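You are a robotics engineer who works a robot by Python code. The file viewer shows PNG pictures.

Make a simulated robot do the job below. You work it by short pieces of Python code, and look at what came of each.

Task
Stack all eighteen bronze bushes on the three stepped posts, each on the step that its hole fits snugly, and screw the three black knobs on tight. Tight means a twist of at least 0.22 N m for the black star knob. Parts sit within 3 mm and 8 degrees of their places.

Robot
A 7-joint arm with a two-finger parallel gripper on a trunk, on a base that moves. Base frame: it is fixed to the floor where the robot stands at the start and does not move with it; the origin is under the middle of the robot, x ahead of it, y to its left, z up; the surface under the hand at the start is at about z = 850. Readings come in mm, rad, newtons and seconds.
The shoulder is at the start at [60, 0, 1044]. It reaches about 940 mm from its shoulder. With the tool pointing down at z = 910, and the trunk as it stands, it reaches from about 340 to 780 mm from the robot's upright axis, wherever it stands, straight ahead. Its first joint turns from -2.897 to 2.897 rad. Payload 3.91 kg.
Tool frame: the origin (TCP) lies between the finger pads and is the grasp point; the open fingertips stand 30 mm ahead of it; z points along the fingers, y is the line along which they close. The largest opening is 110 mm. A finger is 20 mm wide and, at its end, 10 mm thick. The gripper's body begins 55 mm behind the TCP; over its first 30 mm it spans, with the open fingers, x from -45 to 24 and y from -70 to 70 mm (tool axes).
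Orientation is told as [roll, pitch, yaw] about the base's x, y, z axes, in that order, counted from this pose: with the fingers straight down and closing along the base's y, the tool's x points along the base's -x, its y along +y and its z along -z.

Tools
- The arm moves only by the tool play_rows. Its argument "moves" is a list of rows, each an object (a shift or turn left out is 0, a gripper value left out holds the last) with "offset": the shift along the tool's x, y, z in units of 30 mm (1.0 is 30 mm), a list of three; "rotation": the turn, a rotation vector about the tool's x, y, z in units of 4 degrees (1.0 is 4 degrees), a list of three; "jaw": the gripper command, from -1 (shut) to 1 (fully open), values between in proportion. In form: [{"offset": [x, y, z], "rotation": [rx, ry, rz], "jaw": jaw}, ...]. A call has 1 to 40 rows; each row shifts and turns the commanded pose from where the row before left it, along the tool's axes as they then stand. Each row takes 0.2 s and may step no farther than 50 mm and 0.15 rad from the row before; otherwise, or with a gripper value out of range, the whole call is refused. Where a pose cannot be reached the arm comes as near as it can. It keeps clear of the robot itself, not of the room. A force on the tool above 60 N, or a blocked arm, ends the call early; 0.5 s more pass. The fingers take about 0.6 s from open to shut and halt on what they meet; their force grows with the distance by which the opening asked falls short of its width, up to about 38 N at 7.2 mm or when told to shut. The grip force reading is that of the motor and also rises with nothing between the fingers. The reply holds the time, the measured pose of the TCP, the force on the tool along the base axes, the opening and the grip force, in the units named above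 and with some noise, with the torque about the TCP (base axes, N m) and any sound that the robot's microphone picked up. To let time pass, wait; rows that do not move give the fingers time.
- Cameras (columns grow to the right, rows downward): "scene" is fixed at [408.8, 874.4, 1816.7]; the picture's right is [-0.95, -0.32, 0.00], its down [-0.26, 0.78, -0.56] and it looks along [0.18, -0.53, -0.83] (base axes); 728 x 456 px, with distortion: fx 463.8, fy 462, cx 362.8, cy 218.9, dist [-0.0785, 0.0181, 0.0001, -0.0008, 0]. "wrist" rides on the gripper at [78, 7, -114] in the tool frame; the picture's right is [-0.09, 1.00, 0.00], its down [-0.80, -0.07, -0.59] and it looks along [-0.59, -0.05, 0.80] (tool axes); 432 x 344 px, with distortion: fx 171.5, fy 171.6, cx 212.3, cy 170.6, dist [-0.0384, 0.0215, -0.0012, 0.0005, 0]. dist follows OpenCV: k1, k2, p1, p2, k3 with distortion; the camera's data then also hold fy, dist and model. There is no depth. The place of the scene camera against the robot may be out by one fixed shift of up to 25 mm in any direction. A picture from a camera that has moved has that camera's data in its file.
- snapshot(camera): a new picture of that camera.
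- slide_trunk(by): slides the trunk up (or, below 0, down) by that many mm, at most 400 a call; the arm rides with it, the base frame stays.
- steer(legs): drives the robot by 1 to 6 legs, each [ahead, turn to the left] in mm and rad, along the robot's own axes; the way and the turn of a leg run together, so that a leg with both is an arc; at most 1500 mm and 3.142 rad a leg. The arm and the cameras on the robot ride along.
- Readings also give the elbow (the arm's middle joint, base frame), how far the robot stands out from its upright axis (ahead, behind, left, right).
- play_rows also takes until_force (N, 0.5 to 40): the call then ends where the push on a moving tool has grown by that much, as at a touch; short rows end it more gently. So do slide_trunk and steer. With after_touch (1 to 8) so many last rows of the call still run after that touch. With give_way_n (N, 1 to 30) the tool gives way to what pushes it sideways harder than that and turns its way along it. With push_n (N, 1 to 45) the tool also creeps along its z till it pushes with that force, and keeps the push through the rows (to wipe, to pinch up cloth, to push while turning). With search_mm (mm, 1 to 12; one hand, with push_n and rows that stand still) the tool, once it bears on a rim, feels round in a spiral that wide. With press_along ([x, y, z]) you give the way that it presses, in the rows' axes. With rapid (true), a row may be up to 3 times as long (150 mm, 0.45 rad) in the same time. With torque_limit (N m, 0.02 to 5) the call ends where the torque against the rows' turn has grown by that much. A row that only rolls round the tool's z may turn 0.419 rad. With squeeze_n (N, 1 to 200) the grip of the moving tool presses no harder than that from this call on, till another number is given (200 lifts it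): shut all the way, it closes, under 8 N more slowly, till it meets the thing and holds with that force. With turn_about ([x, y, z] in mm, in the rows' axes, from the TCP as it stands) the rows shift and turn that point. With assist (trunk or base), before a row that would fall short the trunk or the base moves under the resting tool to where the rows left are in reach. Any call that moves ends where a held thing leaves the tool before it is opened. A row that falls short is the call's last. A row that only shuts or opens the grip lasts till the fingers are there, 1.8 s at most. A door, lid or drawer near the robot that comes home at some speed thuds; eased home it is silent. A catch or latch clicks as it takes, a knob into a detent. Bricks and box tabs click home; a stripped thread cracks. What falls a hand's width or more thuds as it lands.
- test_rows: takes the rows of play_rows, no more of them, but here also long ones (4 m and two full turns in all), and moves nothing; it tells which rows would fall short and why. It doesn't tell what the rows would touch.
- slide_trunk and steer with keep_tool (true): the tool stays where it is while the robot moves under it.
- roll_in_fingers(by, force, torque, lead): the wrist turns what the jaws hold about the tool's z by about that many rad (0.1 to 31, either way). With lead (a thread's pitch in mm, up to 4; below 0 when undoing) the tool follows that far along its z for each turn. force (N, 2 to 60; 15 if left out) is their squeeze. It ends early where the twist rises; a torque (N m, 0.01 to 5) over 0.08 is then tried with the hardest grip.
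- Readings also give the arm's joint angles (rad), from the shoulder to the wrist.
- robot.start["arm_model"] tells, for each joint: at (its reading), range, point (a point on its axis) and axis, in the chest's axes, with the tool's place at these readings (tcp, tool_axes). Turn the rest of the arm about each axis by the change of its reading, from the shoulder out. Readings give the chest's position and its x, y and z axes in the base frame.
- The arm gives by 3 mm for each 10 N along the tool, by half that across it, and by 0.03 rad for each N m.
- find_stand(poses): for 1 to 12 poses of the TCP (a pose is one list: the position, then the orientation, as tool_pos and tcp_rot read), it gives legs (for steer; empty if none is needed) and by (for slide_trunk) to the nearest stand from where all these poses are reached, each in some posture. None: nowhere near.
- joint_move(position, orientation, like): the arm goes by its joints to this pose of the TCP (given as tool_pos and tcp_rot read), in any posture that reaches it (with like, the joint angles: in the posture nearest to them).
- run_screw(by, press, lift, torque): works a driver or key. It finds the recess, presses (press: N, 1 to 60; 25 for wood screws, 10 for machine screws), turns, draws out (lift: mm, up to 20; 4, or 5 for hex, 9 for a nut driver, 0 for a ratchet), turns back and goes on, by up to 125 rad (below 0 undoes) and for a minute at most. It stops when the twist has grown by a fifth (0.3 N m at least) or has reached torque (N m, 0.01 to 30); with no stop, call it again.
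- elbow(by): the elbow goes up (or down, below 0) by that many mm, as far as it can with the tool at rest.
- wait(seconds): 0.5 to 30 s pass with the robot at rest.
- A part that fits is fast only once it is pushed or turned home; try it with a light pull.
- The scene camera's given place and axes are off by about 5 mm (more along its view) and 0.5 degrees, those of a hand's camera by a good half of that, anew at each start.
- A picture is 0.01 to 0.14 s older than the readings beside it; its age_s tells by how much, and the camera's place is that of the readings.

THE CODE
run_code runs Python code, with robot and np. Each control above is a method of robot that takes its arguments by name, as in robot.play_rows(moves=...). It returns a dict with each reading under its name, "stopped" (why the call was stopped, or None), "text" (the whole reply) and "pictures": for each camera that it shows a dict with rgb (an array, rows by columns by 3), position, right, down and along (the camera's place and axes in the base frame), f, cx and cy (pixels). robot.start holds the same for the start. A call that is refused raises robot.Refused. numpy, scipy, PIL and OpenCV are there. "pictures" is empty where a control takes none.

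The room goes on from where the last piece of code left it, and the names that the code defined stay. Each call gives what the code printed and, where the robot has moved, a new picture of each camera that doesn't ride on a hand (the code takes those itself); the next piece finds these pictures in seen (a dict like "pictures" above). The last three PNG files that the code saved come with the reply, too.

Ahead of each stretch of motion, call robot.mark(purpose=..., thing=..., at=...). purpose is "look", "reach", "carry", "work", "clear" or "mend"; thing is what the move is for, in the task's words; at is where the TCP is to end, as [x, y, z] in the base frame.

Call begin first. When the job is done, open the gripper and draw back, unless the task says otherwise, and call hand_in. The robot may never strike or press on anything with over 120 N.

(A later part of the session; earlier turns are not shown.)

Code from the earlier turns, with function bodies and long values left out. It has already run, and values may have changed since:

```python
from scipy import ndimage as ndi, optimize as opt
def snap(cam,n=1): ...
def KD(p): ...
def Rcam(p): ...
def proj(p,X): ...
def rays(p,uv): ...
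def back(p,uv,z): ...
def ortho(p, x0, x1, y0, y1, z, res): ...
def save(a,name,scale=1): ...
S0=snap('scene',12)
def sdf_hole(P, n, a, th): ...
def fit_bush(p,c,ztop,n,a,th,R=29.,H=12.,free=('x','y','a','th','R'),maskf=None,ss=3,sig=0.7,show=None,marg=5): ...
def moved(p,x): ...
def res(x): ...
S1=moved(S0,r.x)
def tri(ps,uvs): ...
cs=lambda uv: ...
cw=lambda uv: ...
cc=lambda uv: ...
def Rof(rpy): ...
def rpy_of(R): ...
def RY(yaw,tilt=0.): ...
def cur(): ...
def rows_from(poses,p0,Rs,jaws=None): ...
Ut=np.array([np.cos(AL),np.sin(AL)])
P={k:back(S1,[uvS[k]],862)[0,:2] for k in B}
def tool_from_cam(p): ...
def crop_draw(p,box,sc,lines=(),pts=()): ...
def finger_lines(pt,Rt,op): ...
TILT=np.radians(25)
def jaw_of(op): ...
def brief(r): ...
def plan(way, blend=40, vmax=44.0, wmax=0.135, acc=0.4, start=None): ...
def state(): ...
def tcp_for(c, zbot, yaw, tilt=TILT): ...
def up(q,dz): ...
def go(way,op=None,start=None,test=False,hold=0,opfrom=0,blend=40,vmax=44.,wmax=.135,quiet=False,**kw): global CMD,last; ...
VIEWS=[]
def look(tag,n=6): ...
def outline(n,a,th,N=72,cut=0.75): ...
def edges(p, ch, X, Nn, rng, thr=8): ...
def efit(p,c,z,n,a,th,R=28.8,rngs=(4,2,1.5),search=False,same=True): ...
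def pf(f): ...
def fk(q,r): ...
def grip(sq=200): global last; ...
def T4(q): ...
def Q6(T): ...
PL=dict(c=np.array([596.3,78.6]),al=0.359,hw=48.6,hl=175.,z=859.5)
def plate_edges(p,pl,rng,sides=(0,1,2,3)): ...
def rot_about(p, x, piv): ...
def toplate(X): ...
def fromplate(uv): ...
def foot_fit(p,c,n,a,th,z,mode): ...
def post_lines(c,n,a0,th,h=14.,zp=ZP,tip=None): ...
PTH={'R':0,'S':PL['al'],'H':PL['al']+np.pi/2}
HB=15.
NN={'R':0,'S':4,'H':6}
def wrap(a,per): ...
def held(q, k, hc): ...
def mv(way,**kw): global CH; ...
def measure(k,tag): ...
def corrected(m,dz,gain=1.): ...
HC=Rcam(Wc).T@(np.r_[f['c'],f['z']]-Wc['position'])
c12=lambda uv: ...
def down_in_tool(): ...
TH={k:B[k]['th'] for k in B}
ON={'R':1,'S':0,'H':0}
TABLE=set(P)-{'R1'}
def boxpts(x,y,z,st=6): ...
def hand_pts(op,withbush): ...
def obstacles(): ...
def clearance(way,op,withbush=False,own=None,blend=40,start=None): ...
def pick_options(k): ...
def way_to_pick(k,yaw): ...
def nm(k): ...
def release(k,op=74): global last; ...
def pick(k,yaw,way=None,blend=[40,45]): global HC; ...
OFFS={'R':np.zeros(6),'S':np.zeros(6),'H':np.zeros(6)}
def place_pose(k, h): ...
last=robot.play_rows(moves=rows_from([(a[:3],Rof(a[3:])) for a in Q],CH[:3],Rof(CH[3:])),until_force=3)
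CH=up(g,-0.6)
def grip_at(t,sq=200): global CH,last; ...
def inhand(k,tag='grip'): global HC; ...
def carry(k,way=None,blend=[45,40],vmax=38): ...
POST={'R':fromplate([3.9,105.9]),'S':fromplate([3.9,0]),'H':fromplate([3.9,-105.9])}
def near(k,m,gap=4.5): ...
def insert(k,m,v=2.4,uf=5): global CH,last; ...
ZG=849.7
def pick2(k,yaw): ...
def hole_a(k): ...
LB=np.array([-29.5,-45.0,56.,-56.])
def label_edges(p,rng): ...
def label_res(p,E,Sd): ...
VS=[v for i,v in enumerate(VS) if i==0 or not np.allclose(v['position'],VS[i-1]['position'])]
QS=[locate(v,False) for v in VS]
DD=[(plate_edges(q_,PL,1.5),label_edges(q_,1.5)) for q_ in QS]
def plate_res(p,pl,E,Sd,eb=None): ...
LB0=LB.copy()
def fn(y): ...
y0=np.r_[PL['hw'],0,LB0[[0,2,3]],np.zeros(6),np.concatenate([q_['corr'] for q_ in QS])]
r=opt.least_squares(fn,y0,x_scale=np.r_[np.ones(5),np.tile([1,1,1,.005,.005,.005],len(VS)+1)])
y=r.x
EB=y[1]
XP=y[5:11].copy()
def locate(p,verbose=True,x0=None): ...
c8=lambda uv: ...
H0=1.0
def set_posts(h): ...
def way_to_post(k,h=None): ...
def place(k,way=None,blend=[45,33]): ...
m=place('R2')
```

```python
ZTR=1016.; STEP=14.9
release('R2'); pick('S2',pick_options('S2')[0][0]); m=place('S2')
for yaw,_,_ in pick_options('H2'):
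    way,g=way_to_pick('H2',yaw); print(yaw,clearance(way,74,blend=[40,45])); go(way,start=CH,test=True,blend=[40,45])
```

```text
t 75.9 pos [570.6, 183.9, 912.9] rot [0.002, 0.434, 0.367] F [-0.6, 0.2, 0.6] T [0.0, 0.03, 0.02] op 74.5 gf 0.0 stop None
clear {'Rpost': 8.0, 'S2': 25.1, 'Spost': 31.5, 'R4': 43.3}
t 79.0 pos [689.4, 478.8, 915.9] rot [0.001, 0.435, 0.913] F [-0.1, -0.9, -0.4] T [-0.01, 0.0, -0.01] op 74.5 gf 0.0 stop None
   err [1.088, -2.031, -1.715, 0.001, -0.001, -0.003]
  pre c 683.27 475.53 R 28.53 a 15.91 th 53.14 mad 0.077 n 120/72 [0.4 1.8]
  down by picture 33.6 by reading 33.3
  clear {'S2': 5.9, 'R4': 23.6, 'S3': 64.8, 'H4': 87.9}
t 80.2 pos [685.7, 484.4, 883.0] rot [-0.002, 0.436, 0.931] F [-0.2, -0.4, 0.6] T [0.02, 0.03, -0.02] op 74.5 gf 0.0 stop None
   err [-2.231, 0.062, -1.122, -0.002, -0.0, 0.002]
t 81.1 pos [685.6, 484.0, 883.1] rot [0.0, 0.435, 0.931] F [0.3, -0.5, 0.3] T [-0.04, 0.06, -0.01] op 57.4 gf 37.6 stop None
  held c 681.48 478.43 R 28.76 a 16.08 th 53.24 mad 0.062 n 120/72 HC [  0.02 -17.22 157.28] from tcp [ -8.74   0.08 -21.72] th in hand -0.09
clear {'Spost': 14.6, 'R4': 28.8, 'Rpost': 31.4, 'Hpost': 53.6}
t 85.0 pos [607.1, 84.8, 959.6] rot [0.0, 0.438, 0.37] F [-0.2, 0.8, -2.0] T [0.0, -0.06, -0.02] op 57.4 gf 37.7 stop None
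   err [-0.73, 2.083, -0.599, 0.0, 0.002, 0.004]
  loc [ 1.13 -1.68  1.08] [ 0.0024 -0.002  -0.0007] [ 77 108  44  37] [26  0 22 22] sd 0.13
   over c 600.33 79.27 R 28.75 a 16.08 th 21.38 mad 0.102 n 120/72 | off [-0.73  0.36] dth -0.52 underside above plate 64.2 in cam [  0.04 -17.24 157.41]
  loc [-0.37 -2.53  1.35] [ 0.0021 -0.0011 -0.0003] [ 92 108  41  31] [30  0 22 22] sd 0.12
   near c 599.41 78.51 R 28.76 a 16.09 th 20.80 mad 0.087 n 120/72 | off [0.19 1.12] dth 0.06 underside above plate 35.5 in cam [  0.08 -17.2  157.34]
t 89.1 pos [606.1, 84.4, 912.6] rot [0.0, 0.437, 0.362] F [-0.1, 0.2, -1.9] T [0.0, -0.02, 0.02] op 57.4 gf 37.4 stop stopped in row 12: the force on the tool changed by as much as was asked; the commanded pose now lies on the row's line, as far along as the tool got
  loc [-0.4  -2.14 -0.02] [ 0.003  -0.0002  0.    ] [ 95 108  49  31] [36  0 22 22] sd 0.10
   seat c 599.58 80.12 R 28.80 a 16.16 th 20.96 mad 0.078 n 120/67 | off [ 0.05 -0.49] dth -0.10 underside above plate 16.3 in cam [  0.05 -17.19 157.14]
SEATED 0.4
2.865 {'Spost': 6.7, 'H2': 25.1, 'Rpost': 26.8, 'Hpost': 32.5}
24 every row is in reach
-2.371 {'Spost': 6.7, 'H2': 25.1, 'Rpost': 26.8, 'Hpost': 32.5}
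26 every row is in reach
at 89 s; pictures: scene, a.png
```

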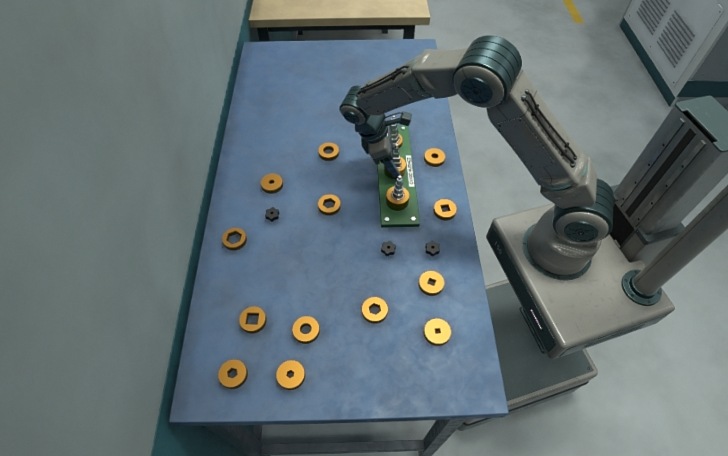

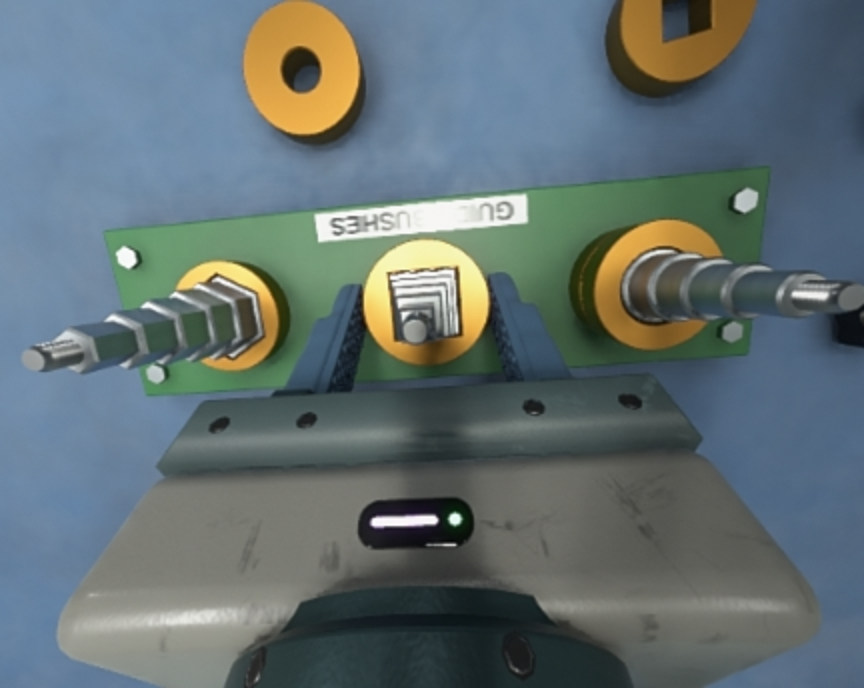

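```python
wall=back(S1,[(166,452),(252,3)],0)[:,:2]@Ut; print('skirting u',wall)
def maxu(way,blend=[40,45]):
    Q=plan(way,blend,start=CH); Hh=hand_pts(74,False); return max(((Hh@Rof(q[3:]).T+q[:3])[:,:2]@Ut).max() for q in Q)
way,g=way_to_pick('H2',2.865); print(maxu(way)); assert maxu(way)<wall.min()-25
release('S2'); pick('H2',2.865); print(last['joint angles']); print(maxu(way_to_post('H2'))); m=place('H2')
```

```text
skirting u [1395.5062 1411.0542]
1038.6750210224543
t 89.7 pos [606.2, 84.3, 912.6] rot [0.0, 0.437, 0.362] F [0.7, -0.6, -0.5] T [0.01, 0.01, 0.01] op 74.5 gf 0.1 stop None
clear {'Spost': 6.7, 'H2': 25.1, 'Rpost': 26.8, 'Hpost': 32.5}
t 94.9 pos [893.6, 417.0, 916.9] rot [0.004, 0.431, 2.864] F [0.3, 0.3, -0.2] T [0.01, 0.0, 0.0] op 74.5 gf 0.0 stop None
   err [-2.021, 0.209, -0.715, 0.004, -0.005, -0.001]
  pre c 904.15 417.63 R 28.52 a 17.24 th 14.34 mad 0.083 n 115/72 [-0.1  3.3]
  down by picture 33.9 by reading 34.3
  clear {'H2': 4.5, 'K3': 41.6, 'S3': 103.6, 'R6': 112.9}
t 96.2 pos [894.9, 421.4, 881.5] rot [0.005, 0.433, 2.874] F [-0.3, 0.8, 1.0] T [0.0, 0.0, -0.02] op 74.5 gf 0.1 stop None
   err [-2.328, 1.188, -2.054, 0.005, -0.003, 0.007]
t 97.1 pos [895.0, 421.3, 882.0] rot [0.005, 0.433, 2.874] F [0.4, 0.1, -0.2] T [0.0, 0.01, 0.06] op 57.4 gf 38.0 stop None
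  held c 904.66 417.92 R 28.79 a 17.44 th 134.82 mad 0.094 n 98/72 HC [  0.01 -17.67 157.05] from tcp [ -9.17   0.21 -21.6 ] th in hand -29.88
[0.384, 1.159, 0.288, 0.817, -0.656, 0.904, -2.213]
1041.4291819961682
clear {'Hpost': 15.8, 'K3': 49.6, 'Spost': 53.5, 'R6': 91.4}
t 102.5 pos [644.4, -15.9, 957.8] rot [0.003, 0.444, 0.359] F [0.3, -0.1, -1.6] T [0.03, -0.02, -0.01] op 57.4 gf 37.6 stop None
   err [-1.698, 0.457, -2.262, 0.003, 0.008, -0.003]
  loc [ 0.44 -3.37  0.12] [ 0.0043 -0.0056  0.0004] [105 102   1  35] [37  0 22 22] sd 0.12
   over c 636.63 -22.36 R 28.83 a 17.63 th 110.51 mad 0.081 n 120/72 | off [0.8  2.79] dth 0.35 underside above plate 63.3 in cam [ -0.03 -17.47 156.77]
  loc [ 0.26 -3.41  1.45] [ 0.0053 -0.0026  0.0009] [94 86  0 52] [38  0 22 22] sd 0.11
   near c 638.13 -19.26 R 28.85 a 17.61 th 111.45 mad 0.076 n 120/72 | off [-0.69 -0.3 ] dth -0.59 underside above plate 35.7 in cam [  0.02 -17.44 156.66]
t 106.7 pos [644.7, -13.2, 912.0] rot [0.007, 0.441, 0.362] F [-0.8, 0.3, -1.7] T [0.02, 0.0, 0.0] op 57.4 gf 37.9 stop stopped in row 13: the force on the tool changed by as much as was asked; the commanded pose now lies on the row's line, as far along as the tool got
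  loc [ 0.61 -3.29 -0.59] [ 0.0056 -0.0021  0.0013] [91 74  0 52] [37  0 22 22] sd 0.10
   seat c 637.67 -19.66 R 28.87 a 17.73 th 110.82 mad 0.069 n 120/69 | off [-0.21  0.1 ] dth 0.04 underside above plate 15.8 in cam [  0.07 -17.42 156.55]
SEATED -0.1
at 107 s; pictures: scene, a.png
```

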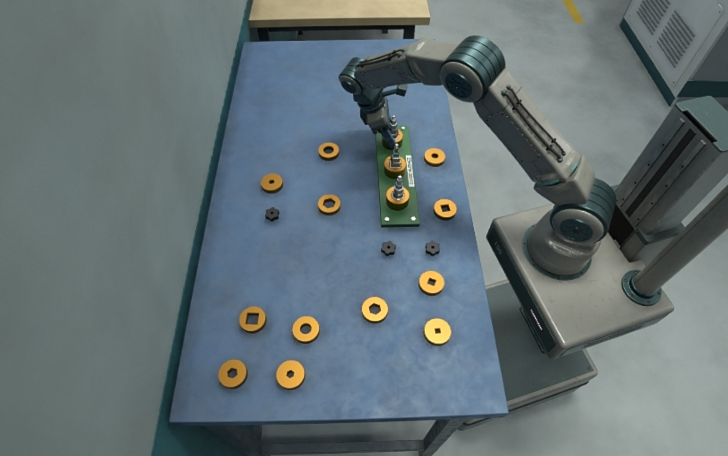

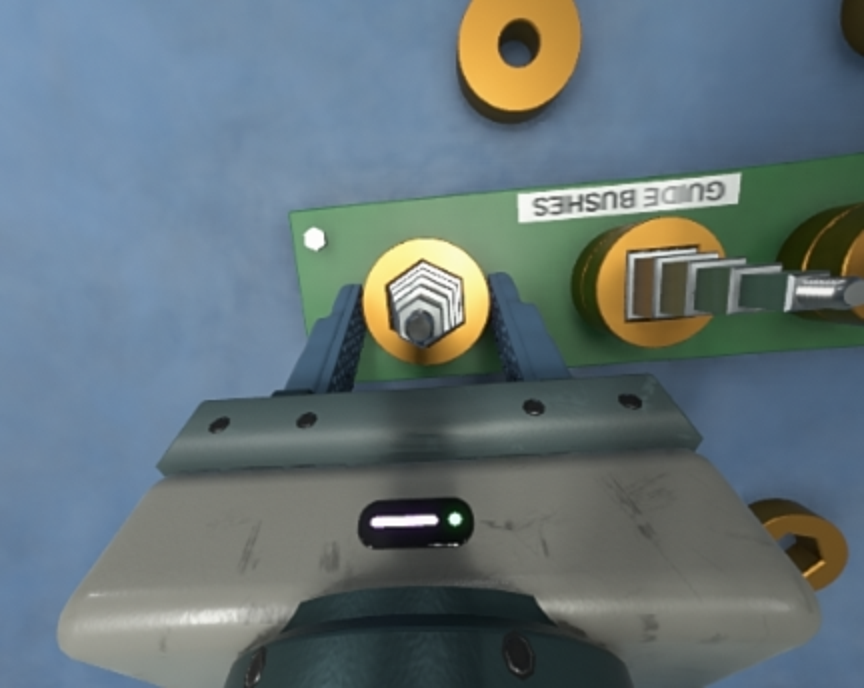

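```python
release('H2'); pick('R3',0.85); m=place('R3'); assert m['ok']
release('R3'); pick('H3',pick_options('H3')[0][0]); m=place('H3')
for yaw,_,_ in pick_options('S3'):
    way,g=way_to_pick('S3',yaw); print(yaw,clearance(way,74,blend=[40,45])); go(way,start=CH,test=True,blend=[40,45])
```

```text
t 107.2 pos [644.8, -13.9, 911.1] rot [0.007, 0.441, 0.362] F [0.1, -0.1, -0.1] T [-0.01, 0.05, -0.01] op 74.3 gf 0.0 stop None
clear {'Hpost': 6.0, 'R3': 25.1, 'Spost': 26.6, 'R5': 81.2}
t 109.4 pos [797.4, 76.3, 915.6] rot [0.001, 0.438, 0.849] F [0.4, -0.1, 0.4] T [-0.01, 0.02, -0.01] op 74.3 gf 0.1 stop None
   err [-1.56, 0.613, -2.015, 0.001, 0.002, -0.001]
  pre c 796.91 70.95 R 28.67 a 14.87 th -0.00 mad 0.078 n 120/72 [3.9 2. ]
  down by picture 32.1 by reading 33.0
  clear {'R3': 5.8, 'H3': 88.3, 'R6': 95.6, 'Spost': 121.4}
t 110.7 pos [802.3, 76.4, 884.2] rot [0.001, 0.438, 0.849] F [0.1, -0.4, -0.2] T [0.02, -0.02, 0.01] op 74.3 gf 0.1 stop None
   err [-0.183, 0.338, -1.016, 0.001, 0.002, -0.001]
t 111.6 pos [802.5, 76.3, 884.2] rot [-0.001, 0.438, 0.848] F [-0.5, 0.8, 1.7] T [0.02, -0.04, -0.01] op 57.2 gf 38.1 stop None
  held c 796.08 69.82 R 28.65 a 14.89 th 0.00 mad 0.050 n 120/72 HC [  0.03 -17.54 157.77] from tcp [ -9.02   0.04 -22.23] th in hand 0.00
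clear {'Rpost': 19.7, 'Spost': 53.4, 'H3': 88.3, 'R6': 95.6}
t 113.2 pos [742.9, 100.9, 1027.8] rot [-0.004, 0.436, 0.731] F [-0.1, -0.5, 0.5] T [-0.02, -0.02, 0.06] op 0.0 gf 25.6 stop stopped in row 7: the held thing left the tool; the commanded pose is now the measured one
   err [171.874, -81.176, 52.055, -0.004, -0.0, 0.367]
Traceback (most recent call last):
  File "code39", line 2, in <module>
    release('H2'); pick('R3',0.85); m=place('R3'); assert m['ok']
                                      ~~~~~^^^^^^
  File "code36", line 13, in place
    m=carry(k,way,blend); assert np.linalg.norm(m['d'])<7 and m['q']['sd']<.3 and m['f']['mad']<.25
  File "code30", line 6, in carry
    r=mv(way,blend=blend,hold=1,vmax=vmax); assert r['stopped'] is None
                                                   ^^^^^^^^^^^^^^^^^^^^
AssertionError
at 113 s; pictures: scene
```

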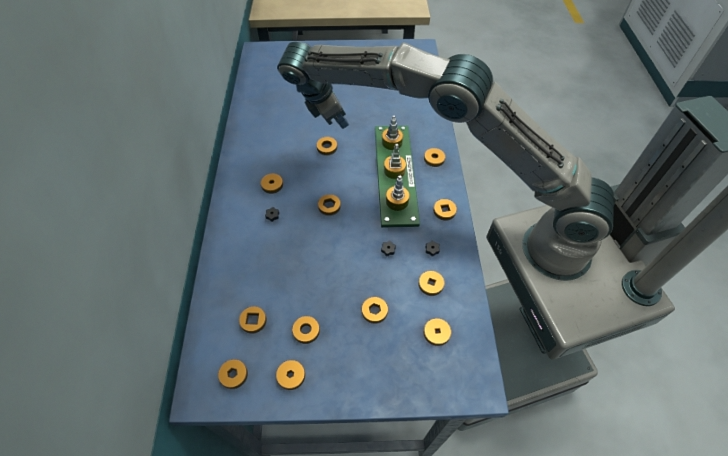

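```python
print(last['text'][-120:])
def refind(k,uv):
    global CH
    S=snap('scene',6); S2=dict(S1); S2['rgb']=S['rgb']; c=back(S2,[uv],862)[0]; n=NN[k[0]]
    f=min([fit_bush(S2,c,862,n,hole_a(k)-.4,th,free=('x','y','a','th','R','H','sig'),ss=4,marg=8) for th in ([0] if n==0 else np.arange(3)/3*2*np.pi/n)],key=lambda f:f['rms']); print(f)
    P[k]=np.array([f['x']-.2,f['y']+3.6]); TH[k]=f['th']; TABLE.add(k)
    p=look('drop'); save(p['rgb'],'a.png',2); pt,Rt=tool_from_cam(p); e=rpy_of(Rt); CH=(state()+np.r_[pt,e])/2
    save(np.hstack([S0['rgb'][100:420,190:490],S['rgb'][100:420,190:490]]),'c.png',2.5)
refind('R3',(326.5,144))
```

```text
0.0003], [-0.0005, 0.0, 1.0]]
stopped in row 7: the held thing left the tool; the commanded pose is now the measured one
{'x': 806.311, 'y': 48.279, 'z': 862.0, 'a': 14.447, 'th': 0.0, 'R': 29.289, 'H': 12.665, 'sig': 0.504, 'rms': 6.807, 'n': 0.0}
at 113 s; pictures: a.png, c.png
```

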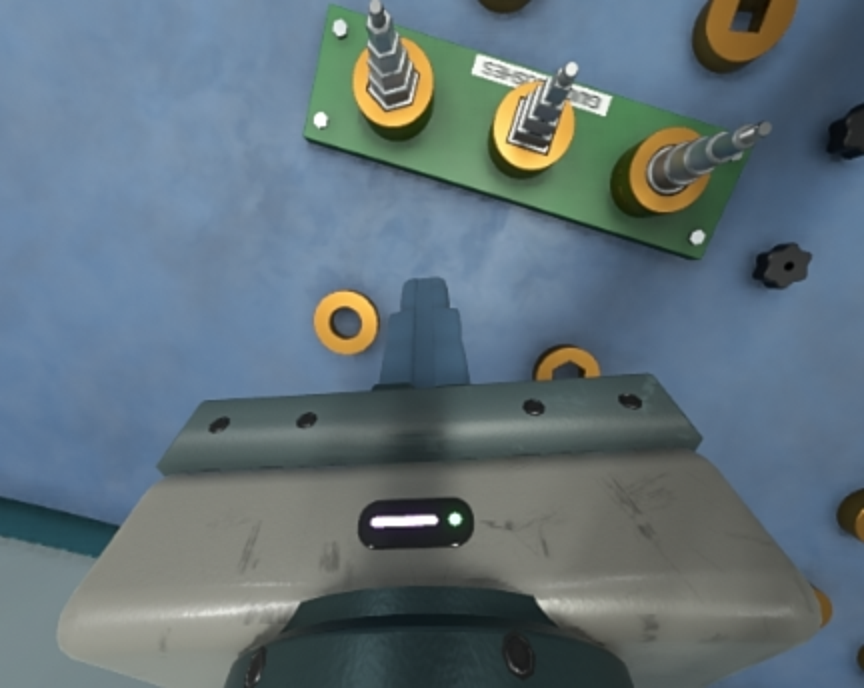

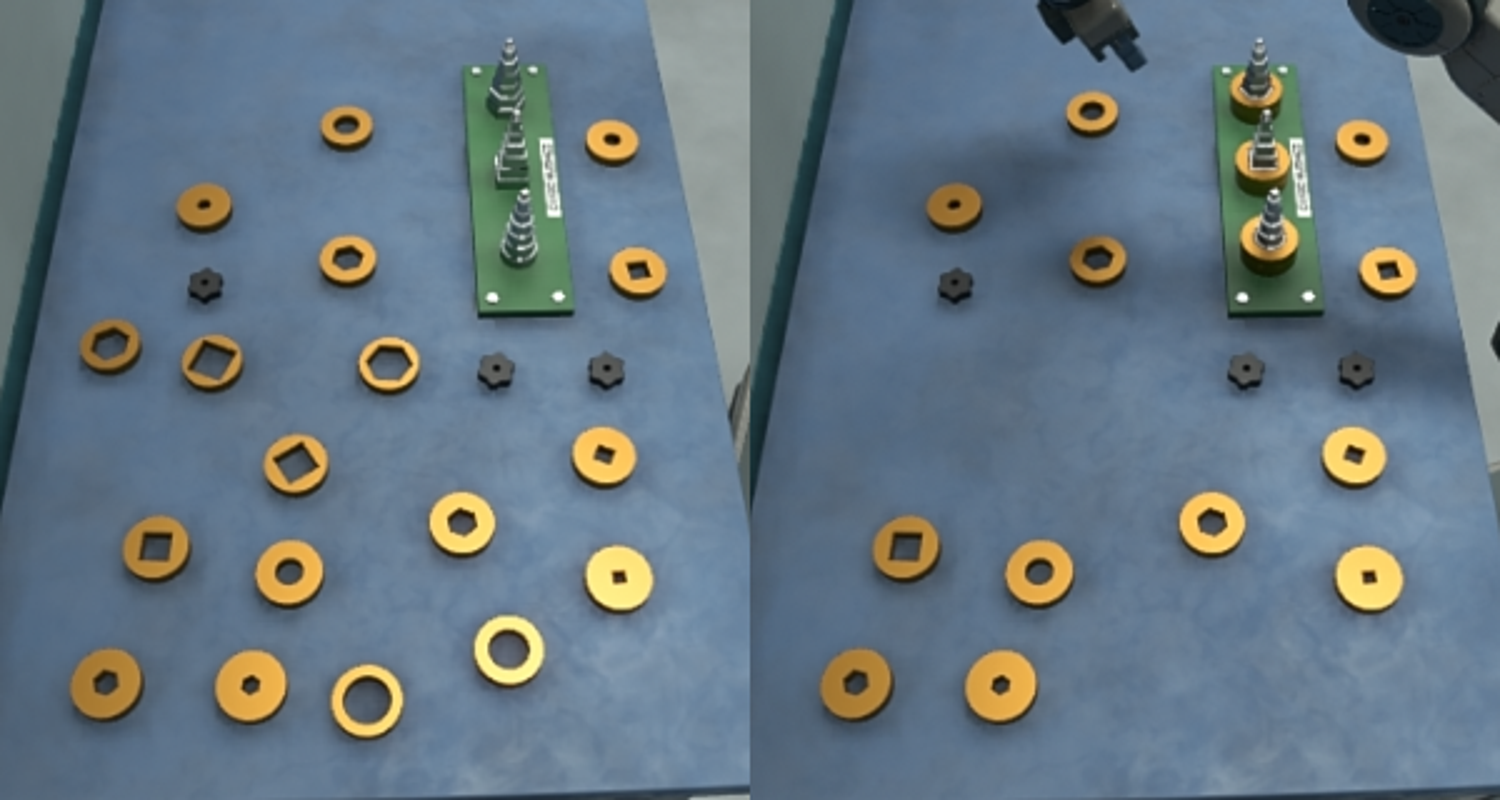

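```python
_plan=plan; ACC=[0.4]
def plan(way,blend=40,vmax=44.,wmax=0.135,start=None): return _plan(way,blend,vmax,wmax,ACC[0],start)
def carry(k,way=None,blend=[45,40],vmax=38):
    way=way or way_to_post(k)
    cl=clearance(way,57.5,True,blend=blend); print('clear',cl); assert min(cl.values())>4
    robot.mark(purpose='carry',thing=nm(k),at=place_pose(k,15*ON[k[0]]+H0)[:3].tolist())
    ACC[0]=0.25
    try: r=mv(way,blend=blend,hold=1,vmax=vmax,op=0)
    finally: ACC[0]=0.4
    assert r['stopped'] is None
    return measure(k,'over')
k='R3'; yaw=0.95; g=tcp_for(P[k],ZG,yaw)
robot.mark(purpose='mend',thing=nm(k),at=g[:3].tolist())
mv([up(g,95),up(g,35)],op=74); pick2(k,yaw); m=place(k)
```

```text
t 115.0 pos [810.7, 58.1, 915.1] rot [0.005, 0.441, 0.949] F [1.0, 0.4, -0.1] T [0.0, 0.0, -0.02] op 74.1 gf 0.0 stop None
   err [-0.634, -1.082, -2.515, 0.005, 0.005, -0.001]
  pre c 807.41 52.43 R 28.48 a 14.81 th -0.00 mad 0.072 n 120/72 [1.3 0.6]
  down by picture 32.2 by reading 32.5
  clear {'R3': 7.9, 'H3': 99.1, 'R6': 100.7, 'Hpost': 122.9}
t 116.2 pos [812.7, 60.6, 881.8] rot [0.005, 0.441, 0.949] F [-0.1, 0.2, -0.7] T [0.0, 0.03, -0.03] op 74.1 gf 0.1 stop None
   err [-0.485, -0.623, -3.501, 0.005, 0.005, -0.003]
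t 117.1 pos [812.3, 60.6, 881.8] rot [0.005, 0.439, 0.957] F [0.9, -0.7, 0.2] T [-0.03, 0.04, 0.0] op 57.5 gf 38.3 stop None
  held c 806.63 53.61 R 28.93 a 15.03 th -0.00 mad 0.064 n 120/72 HC [  0.03 -17.48 156.86] from tcp [ -9.14   0.26 -21.33] th in hand 0.00
clear {'Rpost': 19.3, 'Spost': 41.9, 'H3': 99.1, 'R6': 100.7}
t 120.3 pos [570.5, 182.7, 973.9] rot [0.001, 0.44, 0.364] F [-0.6, -0.2, -3.1] T [0.02, -0.01, 0.01] op 57.5 gf 37.8 stop None
   err [-0.654, 0.616, -0.944, 0.001, 0.004, -0.0]
  loc [-1.11 -0.56  1.12] [ 0.0002 -0.004   0.0003] [ 89 107  50  21] [35  0 22 22] sd 0.13
   over c 561.72 178.14 R 28.74 a 15.01 th 0.00 mad 0.073 n 120/72 | off [0.03 0.62] dth 0.00 underside above plate 78.5 in cam [ -0.01 -17.46 157.04]
  loc [ 0.07 -0.8   0.28] [ 0.001  -0.0031  0.0012] [ 99 107  53  17] [36  0 22 22] sd 0.12
   near c 562.03 179.63 R 28.74 a 15.04 th 0.00 mad 0.064 n 120/72 | off [-0.28 -0.87] dth 0.00 underside above plate 50.1 in cam [ -0.01 -17.45 157.04]
t 124.4 pos [570.3, 183.2, 927.0] rot [0.001, 0.441, 0.364] F [0.4, 0.2, -1.8] T [0.0, -0.01, -0.03] op 57.5 gf 38.4 stop stopped in row 13: the force on the tool changed by as much as was asked; the commanded pose now lies on the row's line, as far along as the tool got
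  loc [-0.9  -1.4   0.05] [ 0.0021 -0.004   0.0011] [108  95  56   1] [37  0 22 22] sd 0.10
   seat c 561.95 178.49 R 28.76 a 15.15 th 0.00 mad 0.063 n 120/72 | off [-0.19  0.27] dth 0.00 underside above plate 31.3 in cam [  0.03 -17.39 156.91]
SEATED 0.5
at 124 s; pictures: scene, a.png
```

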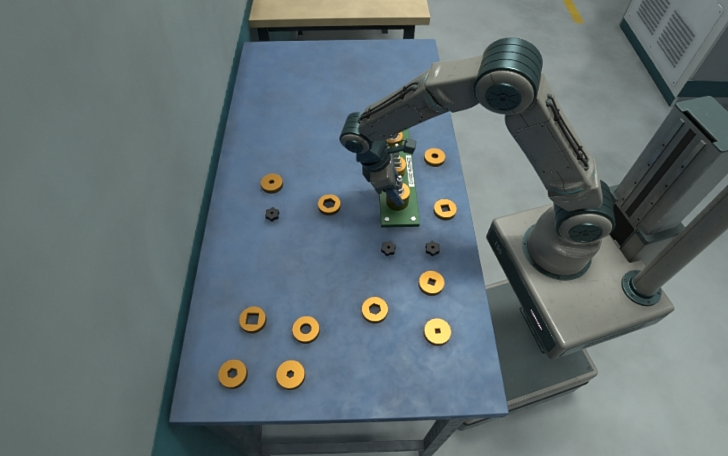

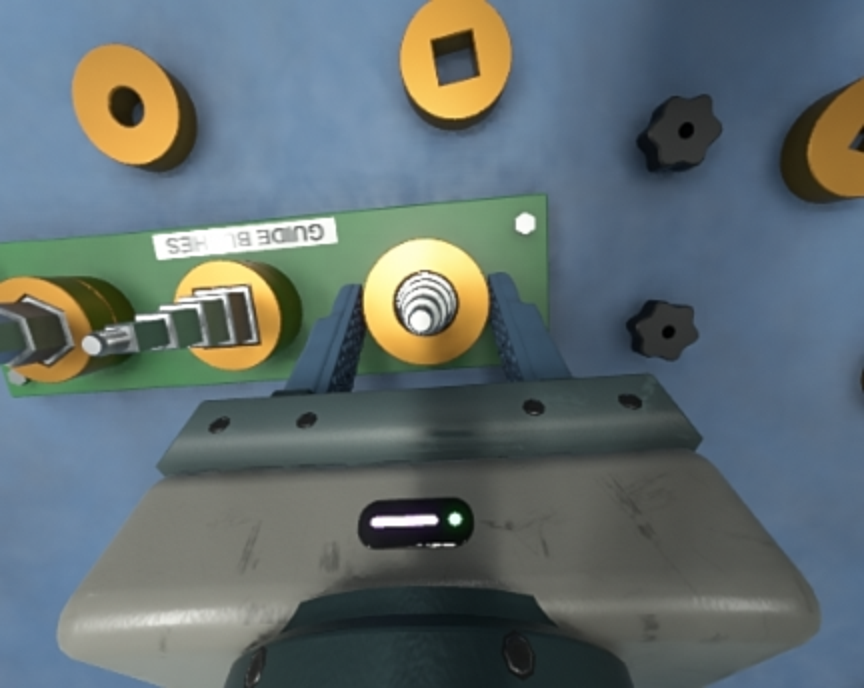

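```python
STEP=15.0
release('R3'); pick('H3',pick_options('H3')[0][0]); m=place('H3')
for yaw in [o[0] for o in pick_options('S3')]+[1.87,2.0]:
    way,g=way_to_pick('S3',yaw); print(yaw,clearance(way,74,blend=[40,45])); go(way,start=CH,test=True,blend=[40,45])
```

```text
t 125.0 pos [570.4, 183.2, 927.0] rot [0.001, 0.441, 0.364] F [0.1, -0.6, -0.5] T [0.05, 0.02, -0.03] op 74.4 gf 0.2 stop None
clear {'Rpost': 7.9, 'H3': 25.1, 'Spost': 30.8, 'K2': 81.8}
t 127.3 pos [729.9, 248.6, 917.4] rot [0.002, 0.437, 0.63] F [-0.5, 0.2, 0.2] T [0.0, 0.01, -0.03] op 74.4 gf 0.1 stop None
   err [-0.657, 1.543, -0.215, 0.002, 0.001, -0.006]
  pre c 724.77 242.21 R 28.47 a 14.78 th 7.99 mad 0.057 n 120/72 [1.4 0.5]
  down by picture 34.0 by reading 34.8
  clear {'H3': 7.1, 'R6': 65.1, 'K3': 71.0, 'Rpost': 124.6}
t 128.4 pos [730.2, 246.5, 881.3] rot [0.003, 0.437, 0.666] F [-0.6, -1.1, -0.1] T [-0.04, 0.02, -0.03] op 74.4 gf 0.2 stop None
   err [-1.07, 0.002, -2.039, 0.003, 0.001, -0.002]
t 129.7 pos [730.0, 246.3, 881.3] rot [0.003, 0.437, 0.666] F [-0.5, 0.4, 0.5] T [-0.02, -0.01, 0.04] op 57.3 gf 37.8 stop None
  held c 725.79 243.85 R 28.87 a 15.04 th 127.82 mad 0.062 n 120/72 HC [  0.2  -14.87 156.81] from tcp [ -6.54   0.2  -20.79] th in hand 29.65
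clear {'Hpost': 16.3, 'Spost': 36.2, 'R6': 65.1, 'K3': 71.0}
t 133.2 pos [641.5, -15.8, 973.4] rot [-0.003, 0.435, 0.37] F [0.3, 0.3, -2.1] T [0.06, -0.02, -0.01] op 57.3 gf 38.2 stop None
   err [-2.305, 0.374, -0.882, -0.003, -0.001, -0.0]
  loc [ 0.56 -3.11  1.11] [ 0.0053 -0.0046  0.0004] [ 96 106   8  31] [37  0 22 22] sd 0.12
   over c 636.92 -21.26 R 28.74 a 15.05 th 111.11 mad 0.082 n 120/72 | off [0.4  1.68] dth -0.25 underside above plate 78.6 in cam [  0.16 -14.88 156.99]
  loc [ 1.63 -3.21  0.37] [ 0.0039 -0.0021  0.0015] [91 93  0 45] [39  0 22 22] sd 0.12
   near c 638.07 -19.42 R 28.72 a 15.08 th 111.00 mad 0.085 n 120/72 | off [-0.76 -0.16] dth -0.15 underside above plate 50.3 in cam [  0.2  -14.87 157.09]
t 137.3 pos [643.4, -13.6, 926.9] rot [-0.002, 0.435, 0.361] F [0.9, 0.5, -2.8] T [0.04, 0.01, 0.04] op 57.3 gf 38.2 stop stopped in row 13: the force on the tool changed by as much as was asked; the commanded pose now lies on the row's line, as far along as the tool got
  loc [ 0.5  -3.74 -0.35] [ 0.004  -0.0014 -0.0009] [94 84  0 48] [40  0 22 22] sd 0.09
   seat c 637.03 -19.32 R 28.79 a 15.11 th 110.75 mad 0.081 n 120/67 | off [ 0.32 -0.26] dth 0.11 underside above plate 31.4 in cam [  0.23 -14.79 156.72]
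SEATED 0.4
-1.27 {'Hpost': 5.9, 'S3': 25.1, 'Spost': 28.6, 'R4': 52.2}
19 every row is in reach
3.443 {'Hpost': 5.9, 'Spost': 24.8, 'S3': 25.1, 'H5': 54.5}
28 every row is in reach
1.87 {'Hpost': 5.9, 'S3': 25.1, 'Spost': 27.8, 'R4': 50.0}
19 would fall short: row 17, 18 (row 17: the arm is stretched; short by 32.0 mm and 0.052 rad; no clear posture reaches the last pose from here; it does with the base 100.0 mm ahead and 0.0 to the left; it does with the tool turned by [0.14, -0.454, 0.227] rad about the base axes; with assist the robot looks for a place from which the rows are in reach)
2.0 {'Hpost': 5.9, 'S3': 25.1, 'Spost': 27.5, 'R4': 50.9}
19 would fall short: row 17, 18 (row 17: the arm is stretched; short by 6.0 mm and 0.0 rad; no clear posture reaches the last pose from here; it does with the base 100.0 mm ahead and 0.0 to the left; it does with the tool turned by [0.192, -0.436, 0.227] rad about the base axes; with assist the robot looks for a place from which the rows are in reach)
at 137 s; pictures: scene, a.png
```

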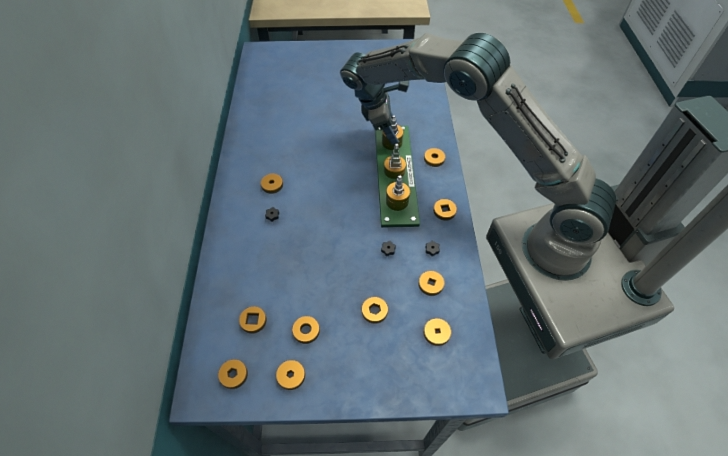

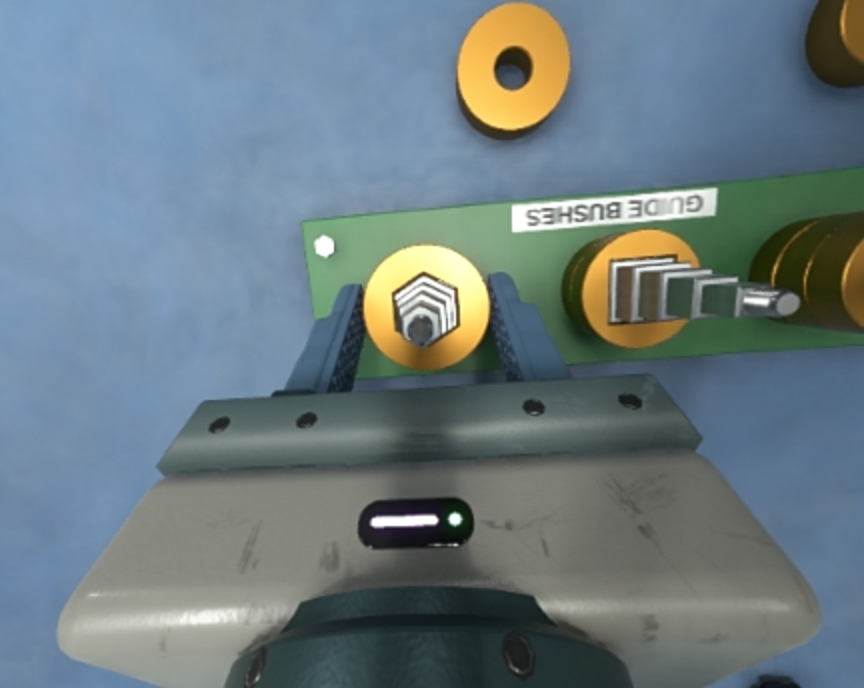

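```python
def tcp_for(c,zbot,yaw,tilt=TILT):
    s,co=np.sin(tilt),np.cos(tilt)
    h=30*s-np.sign(tilt)*2.7*min(1,abs(tilt)/TILT); up=30*co+10*abs(s)+1.5
    return np.array([c[0]+h*np.cos(yaw),c[1]+h*np.sin(yaw),zbot+up,0,tilt,yaw])
release('H3'); pick('S3',-1.27); m=place('S3')
for k in ('R4','S4','H4'):
  for yaw in [o[0] for o in pick_options(k)]:
    way,g=way_to_pick(k,yaw); print(k,yaw,clearance(way+[g],74,blend=[40,45,0])); go(way,start=CH,test=True,blend=[40,45])
```

```text
t 138.2 pos [640.5, -15.4, 926.0] rot [-0.002, 0.435, 0.361] F [-0.1, -0.5, 0.7] T [-0.01, 0.02, -0.02] op 74.6 gf 0.1 stop None
clear {'Hpost': 5.9, 'S3': 25.2, 'Spost': 28.6, 'R4': 52.4}
t 142.6 pos [767.8, 579.3, 916.1] rot [-0.003, 0.438, -1.274] F [0.4, -0.1, 0.5] T [-0.03, 0.0, 0.03] op 74.6 gf 0.0 stop None
   err [-1.597, -0.41, -1.515, -0.003, 0.002, -0.004]
  pre c 764.71 592.54 R 28.39 a 13.26 th 18.01 mad 0.066 n 120/72 [-1.7  3.3]
  down by picture 33.6 by reading 33.5
  clear {'S3': 6.7, 'R4': 43.8, 'H5': 77.5, 'H6': 86.6}
t 143.8 pos [769.0, 582.9, 883.7] rot [-0.002, 0.436, -1.258] F [0.1, -0.1, 0.1] T [-0.04, -0.04, 0.0] op 74.6 gf 0.0 stop None
   err [-1.131, -0.103, -0.323, -0.002, -0.0, -0.006]
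t 144.7 pos [769.3, 583.0, 883.6] rot [0.0, 0.436, -1.256] F [0.5, 0.0, -0.1] T [0.03, -0.04, 0.0] op 57.0 gf 38.4 stop None
  held c 767.64 591.92 R 28.43 a 13.31 th 18.24 mad 0.079 n 119/72 HC [ -0.01 -18.08 158.07] from tcp [ -9.44   0.02 -22.66] th in hand 0.07
clear {'Spost': 18.5, 'Rpost': 41.2, 'R4': 51.2, 'Hpost': 55.4}
t 149.3 pos [606.1, 84.5, 975.6] rot [0.002, 0.434, 0.36] F [-0.7, 0.9, -3.8] T [0.01, 0.0, 0.02] op 57.0 gf 38.2 stop None
   err [-2.019, 1.422, -0.549, 0.002, -0.002, -0.003]
  loc [-0.01 -2.04  1.32] [ 0.004  -0.0025  0.0018] [ 60 106  45  42] [19  0 22 22] sd 0.13
   over c 597.96 77.73 R 28.79 a 13.59 th 20.26 mad 0.081 n 114/72 | off [1.6  1.88] dth 0.59 underside above plate 80.3 in cam [  0.02 -17.81 157.99]
  loc [ 0.24 -2.26  0.74] [ 0.0026 -0.0016  0.0012] [ 66 107  40  39] [29  0 22 22] sd 0.13
   near c 599.43 79.76 R 28.83 a 13.54 th 20.74 mad 0.090 n 120/72 | off [ 0.15 -0.15] dth 0.12 underside above plate 48.7 in cam [  0.03 -17.8  157.79]
t 153.1 pos [607.5, 86.1, 928.2] rot [-0.003, 0.442, 0.371] F [-3.1, -0.6, -0.7] T [0.0, 0.03, -0.04] op 57.0 gf 38.0 stop stopped in row 11: the force on the tool changed by as much as was asked; the commanded pose now lies on the row's line, as far along as the tool got
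  loc [ 0.52 -3.01  0.29] [ 0.0037 -0.0002  0.0009] [ 69 107  40  26] [31  0 22 22] sd 0.12
   seat c 600.08 79.59 R 28.85 a 13.67 th 20.85 mad 0.062 n 120/72 | off [-0.49  0.02] dth 0.00 underside above plate 31.7 in cam [  0.04 -17.82 157.67]
SEATED 0.7
R4 0.364 {'Spost': 7.1, 'R4': 8.2, 'H6': 18.7, 'Rpost': 28.3}
16 every row is in reach
R4 0.888 {'Spost': 7.1, 'R4': 8.2, 'Rpost': 27.2, 'H6': 30.7}
16 every row is in reach
R4 -0.16 {'Spost': 7.1, 'R4': 8.2, 'H6': 23.9, 'Rpost': 28.3}
16 every row is in reach
S4 0.494 {'Rpost': 6.3, 'Spost': 7.1, 'S4': 8.2, 'Hpost': 30.9}
9 every row is in reach
S4 -1.077 {'Spost': 7.1, 'S4': 8.2, 'Rpost': 20.3, 'Hpost': 30.9}
16 every row is in reach
H4 -0.024 {'Spost': 7.1, 'H4': 8.2, 'Rpost': 15.6, 'Hpost': 30.9}
14 every row is in reach
H4 1.024 {'Spost': 7.1, 'H4': 8.2, 'Rpost': 17.9, 'Hpost': 30.9}
14 every row is in reach
H4 -1.071 {'Rpost': 7.1, 'Spost': 7.1, 'H4': 8.2, 'Hpost': 30.9}
16 every row is in reach
at 153 s; pictures: scene, a.png
```

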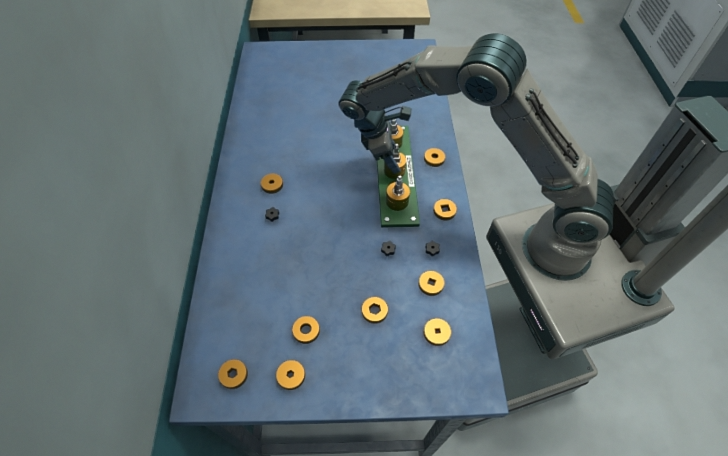

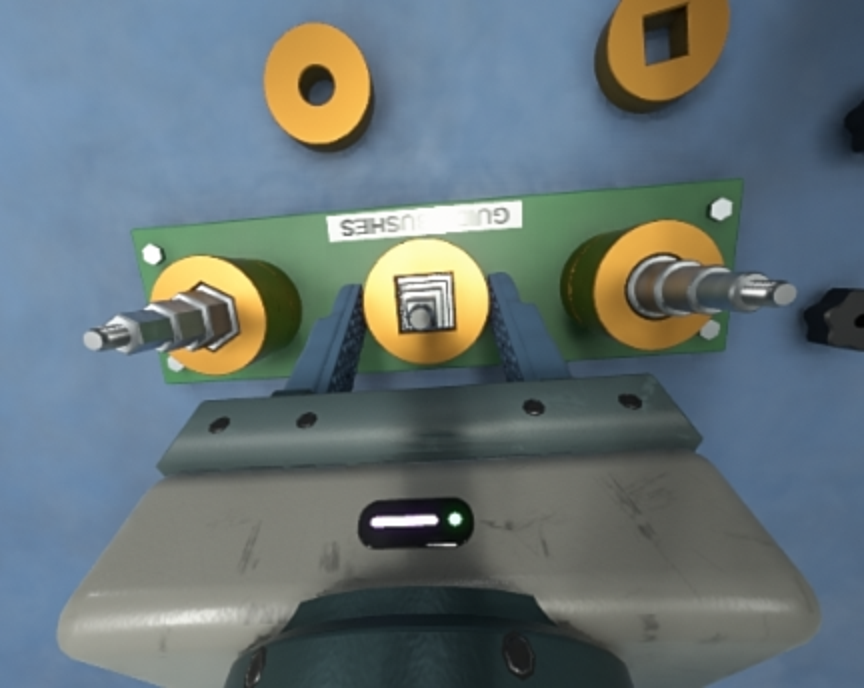

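```python
release('S3'); pick('S4',-1.077); m=place('S4')
```

```text
t 154.3 pos [607.6, 86.4, 927.9] rot [-0.003, 0.442, 0.371] F [-1.1, -0.9, 0.2] T [0.0, -0.01, -0.03] op 74.6 gf 0.0 stop None
clear {'Spost': 7.1, 'Rpost': 20.3, 'S4': 25.2, 'Hpost': 30.9}
t 158.6 pos [442.9, 149.7, 914.6] rot [-0.003, 0.438, -1.074] F [-0.9, -0.2, 0.1] T [0.0, 0.03, -0.03] op 74.6 gf 0.1 stop None
   err [-1.33, 1.487, -3.015, -0.003, 0.002, 0.003]
  pre c 439.45 157.61 R 28.39 a 10.89 th 28.99 mad 0.078 n 120/72 [-0.1  0.6]
  down by picture 32.7 by reading 32.0
  clear {'S4': 7.4, 'Rpost': 28.6, 'Spost': 39.2, 'K1': 83.4}
t 159.7 pos [443.0, 148.3, 883.1] rot [-0.003, 0.439, -1.074] F [0.0, 0.0, -1.0] T [-0.01, 0.03, 0.02] op 74.6 gf 0.1 stop None
   err [-2.928, 1.326, -2.06, -0.003, 0.003, -0.005]
t 160.7 pos [444.1, 148.8, 882.5] rot [-0.003, 0.439, -1.074] F [-0.6, 0.0, -0.8] T [-0.05, 0.0, 0.02] op 57.4 gf 37.5 stop None
  held c 438.69 157.01 R 28.76 a 11.02 th 28.60 mad 0.079 n 116/72 HC [ -0.05 -19.1  157.92] from tcp [-10.54   0.04 -22.68] th in hand 0.10
clear {'Spost': 20.3, 'Rpost': 28.5, 'Hpost': 61.2, 'K1': 82.2}
t 165.0 pos [607.8, 83.5, 989.5] rot [0.003, 0.442, 0.361] F [0.3, -0.1, -3.0] T [0.04, 0.03, 0.0] op 57.4 gf 38.2 stop None
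   err [-1.881, -0.619, -1.698, 0.003, 0.006, -0.001]
  loc [ 0.59 -1.6   0.86] [0.0029 0.0012 0.0011] [ 69 106  48  45] [16  0 22 22] sd 0.13
   over c 598.97 78.11 R 28.76 a 11.05 th 20.95 mad 0.084 n 116/72 | off [0.51 1.48] dth -0.09 underside above plate 93.0 in cam [ -0.06 -19.04 157.97]
  loc [-0.96 -2.57  1.33] [0.001  0.0001 0.0004] [ 79 106  39  37] [24  0 22 22] sd 0.12
   near c 600.45 79.68 R 28.83 a 11.01 th 20.92 mad 0.074 n 111/72 | off [-0.94 -0.1 ] dth -0.06 underside above plate 65.3 in cam [ -0.02 -19.04 157.6 ]
t 169.1 pos [608.2, 85.6, 943.1] rot [0.003, 0.442, 0.361] F [0.1, -0.9, -2.3] T [0.0, -0.01, 0.01] op 57.4 gf 38.0 stop stopped in row 13: the force on the tool changed by as much as was asked; the commanded pose now lies on the row's line, as far along as the tool got
  loc [-0.06 -1.73  1.59] [ 0.003  -0.0015  0.0008] [ 76 106  42  38] [26  0 22 22] sd 0.11
   seat c 599.53 79.47 R 28.80 a 11.17 th 20.69 mad 0.073 n 118/71 | off [-0.03  0.12] dth 0.17 underside above plate 46.8 in cam [ -0.03 -18.97 157.8 ]
SEATED 0.8
at 169 s; pictures: scene, a.png
```

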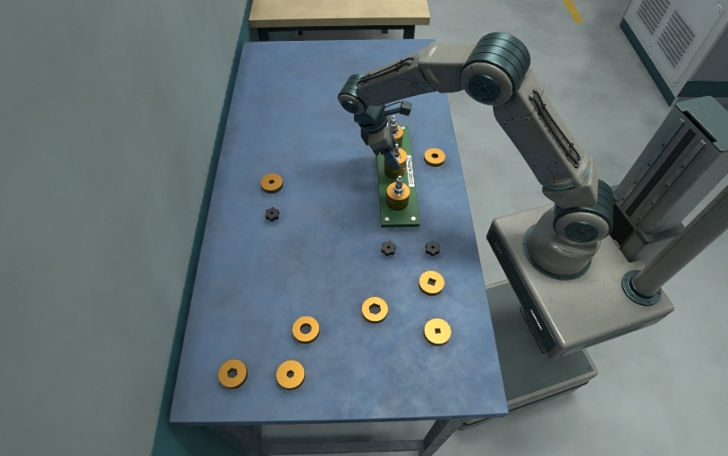

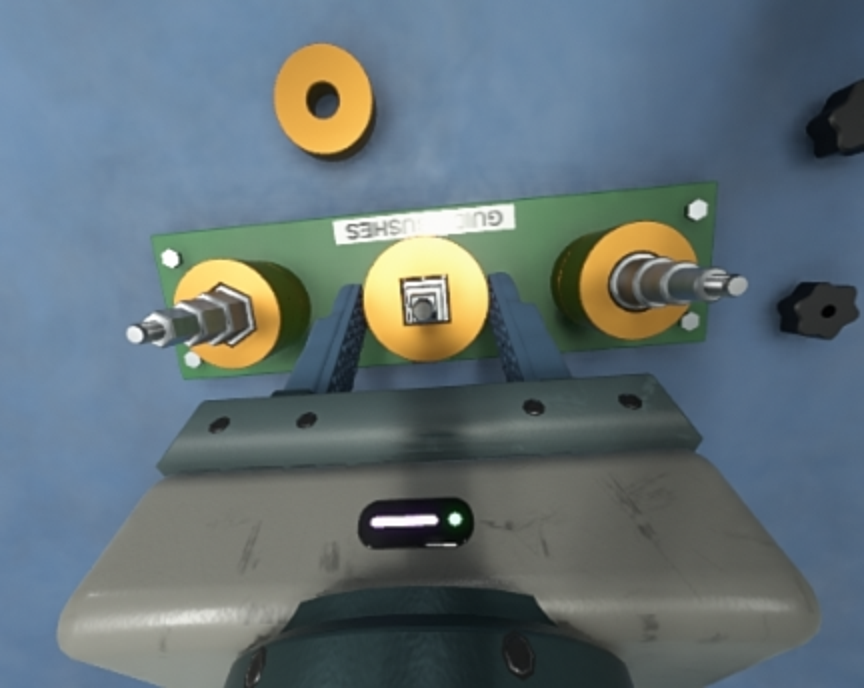

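```python
ZTR=1022.; STEP=15.15
release('S4'); pick('R4',0.55,blend=[35,45]); m=place('R4')
for yaw in (-1.2,-0.9,-0.6,-0.3,0,.3,.6):
    way,g=way_to_pick('R5',yaw); print(yaw,clearance(way+[g],74,blend=[35,45,0]))
```

```text
t 169.7 pos [608.6, 84.7, 942.9] rot [0.003, 0.442, 0.361] F [-0.1, -0.2, 0.1] T [-0.02, 0.02, 0.04] op 74.5 gf 0.1 stop None
clear {'Spost': 6.2, 'R4': 25.2, 'Rpost': 30.0, 'Hpost': 33.9}
t 173.3 pos [656.2, 576.0, 915.8] rot [0.002, 0.438, 0.546] F [-0.2, -0.5, 0.4] T [-0.01, 0.0, -0.01] op 74.5 gf 0.0 stop None
   err [0.017, -0.898, -1.815, 0.002, 0.002, -0.004]
  pre c 647.62 574.59 R 28.32 a 12.19 th 0.00 mad 0.094 n 104/72 [-0.1  2.9]
  down by picture 34.0 by reading 33.2
  clear {'R4': 4.4, 'H6': 17.2, 'H5': 77.4, 'H4': 118.3}
t 174.5 pos [654.3, 580.1, 880.8] rot [0.003, 0.44, 0.555] F [-0.2, 0.4, 2.2] T [-0.12, -0.02, -0.01] op 74.5 gf 0.0 stop None
   err [-1.289, -1.046, -3.12, 0.003, 0.004, 0.0]
t 175.5 pos [654.4, 580.2, 880.8] rot [-0.001, 0.438, 0.554] F [0.5, 0.0, 3.2] T [0.0, 0.04, -0.01] op 57.3 gf 37.6 stop None
  held c 647.15 574.90 R 29.21 a 12.61 th -0.00 mad 0.079 n 120/72 HC [ -0.16 -17.8  155.72] from tcp [ -9.71  -0.02 -20.26] th in hand 0.00
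clear {'Rpost': 21.0, 'H6': 23.0, 'Spost': 53.7, 'H5': 77.4}
t 179.3 pos [569.4, 181.2, 986.3] rot [0.005, 0.437, 0.36] F [0.5, -0.1, -2.7] T [-0.02, -0.05, 0.01] op 57.3 gf 38.6 stop None
   err [-2.18, -1.405, -2.485, 0.005, 0.001, -0.004]
  loc [-0.37 -0.5   0.57] [-0.0027 -0.0035  0.0012] [ 64 107  44   6] [24  0 22 22] sd 0.14
   over c 561.27 177.68 R 28.74 a 12.52 th -0.00 mad 0.074 n 120/72 | off [0.42 1.05] dth 0.00 underside above plate 92.3 in cam [ -0.11 -17.79 155.88]
  loc [-0.6  -1.26  0.87] [-0.0019 -0.0034  0.0003] [ 69 107  56   4] [25  0 22 22] sd 0.13
   near c 562.80 178.53 R 28.75 a 12.54 th 0.00 mad 0.089 n 120/72 | off [-1.1  0.2] dth 0.00 underside above plate 65.0 in cam [ -0.09 -17.8  155.82]
t 183.4 pos [569.3, 182.5, 940.8] rot [0.005, 0.437, 0.358] F [0.6, 1.0, -1.9] T [0.0, -0.06, 0.03] op 57.3 gf 38.2 stop stopped in row 12: the force on the tool changed by as much as was asked; the commanded pose now lies on the row's line, as far along as the tool got
  loc [ 0.99 -0.71  0.5 ] [ 0.0016 -0.0034 -0.0001] [ 71 103  53   0] [27  0 22 22] sd 0.10
   seat c 561.35 178.91 R 28.77 a 12.63 th 0.00 mad 0.076 n 120/72 | off [ 0.36 -0.18] dth 0.00 underside above plate 46.5 in cam [ -0.09 -17.72 155.73]
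SEATED 0.1
-1.2 {'Rpost': 6.7, 'R5': 8.2, 'Hpost': 22.0, 'Spost': 24.6}
-0.9 {'Rpost': 6.7, 'Hpost': 7.9, 'R5': 8.2, 'Spost': 29.3}
-0.6 {'Hpost': -0.2, 'Rpost': 6.7, 'R5': 8.2, 'Spost': 30.0}
-0.3 {'Rpost': 6.7, 'R5': 8.2, 'Hpost': 12.1, 'Spost': 14.1}
0 {'Spost': -3.7, 'Rpost': 6.7, 'R5': 8.2, 'Hpost': 15.2}
0.3 {'Spost': 1.9, 'Rpost': 6.7, 'Hpost': 7.5, 'R5': 8.2}
0.6 {'Hpost': -3.2, 'Rpost': 6.7, 'R5': 8.2, 'Spost': 12.5}
at 183 s; pictures: scene, a.png
```

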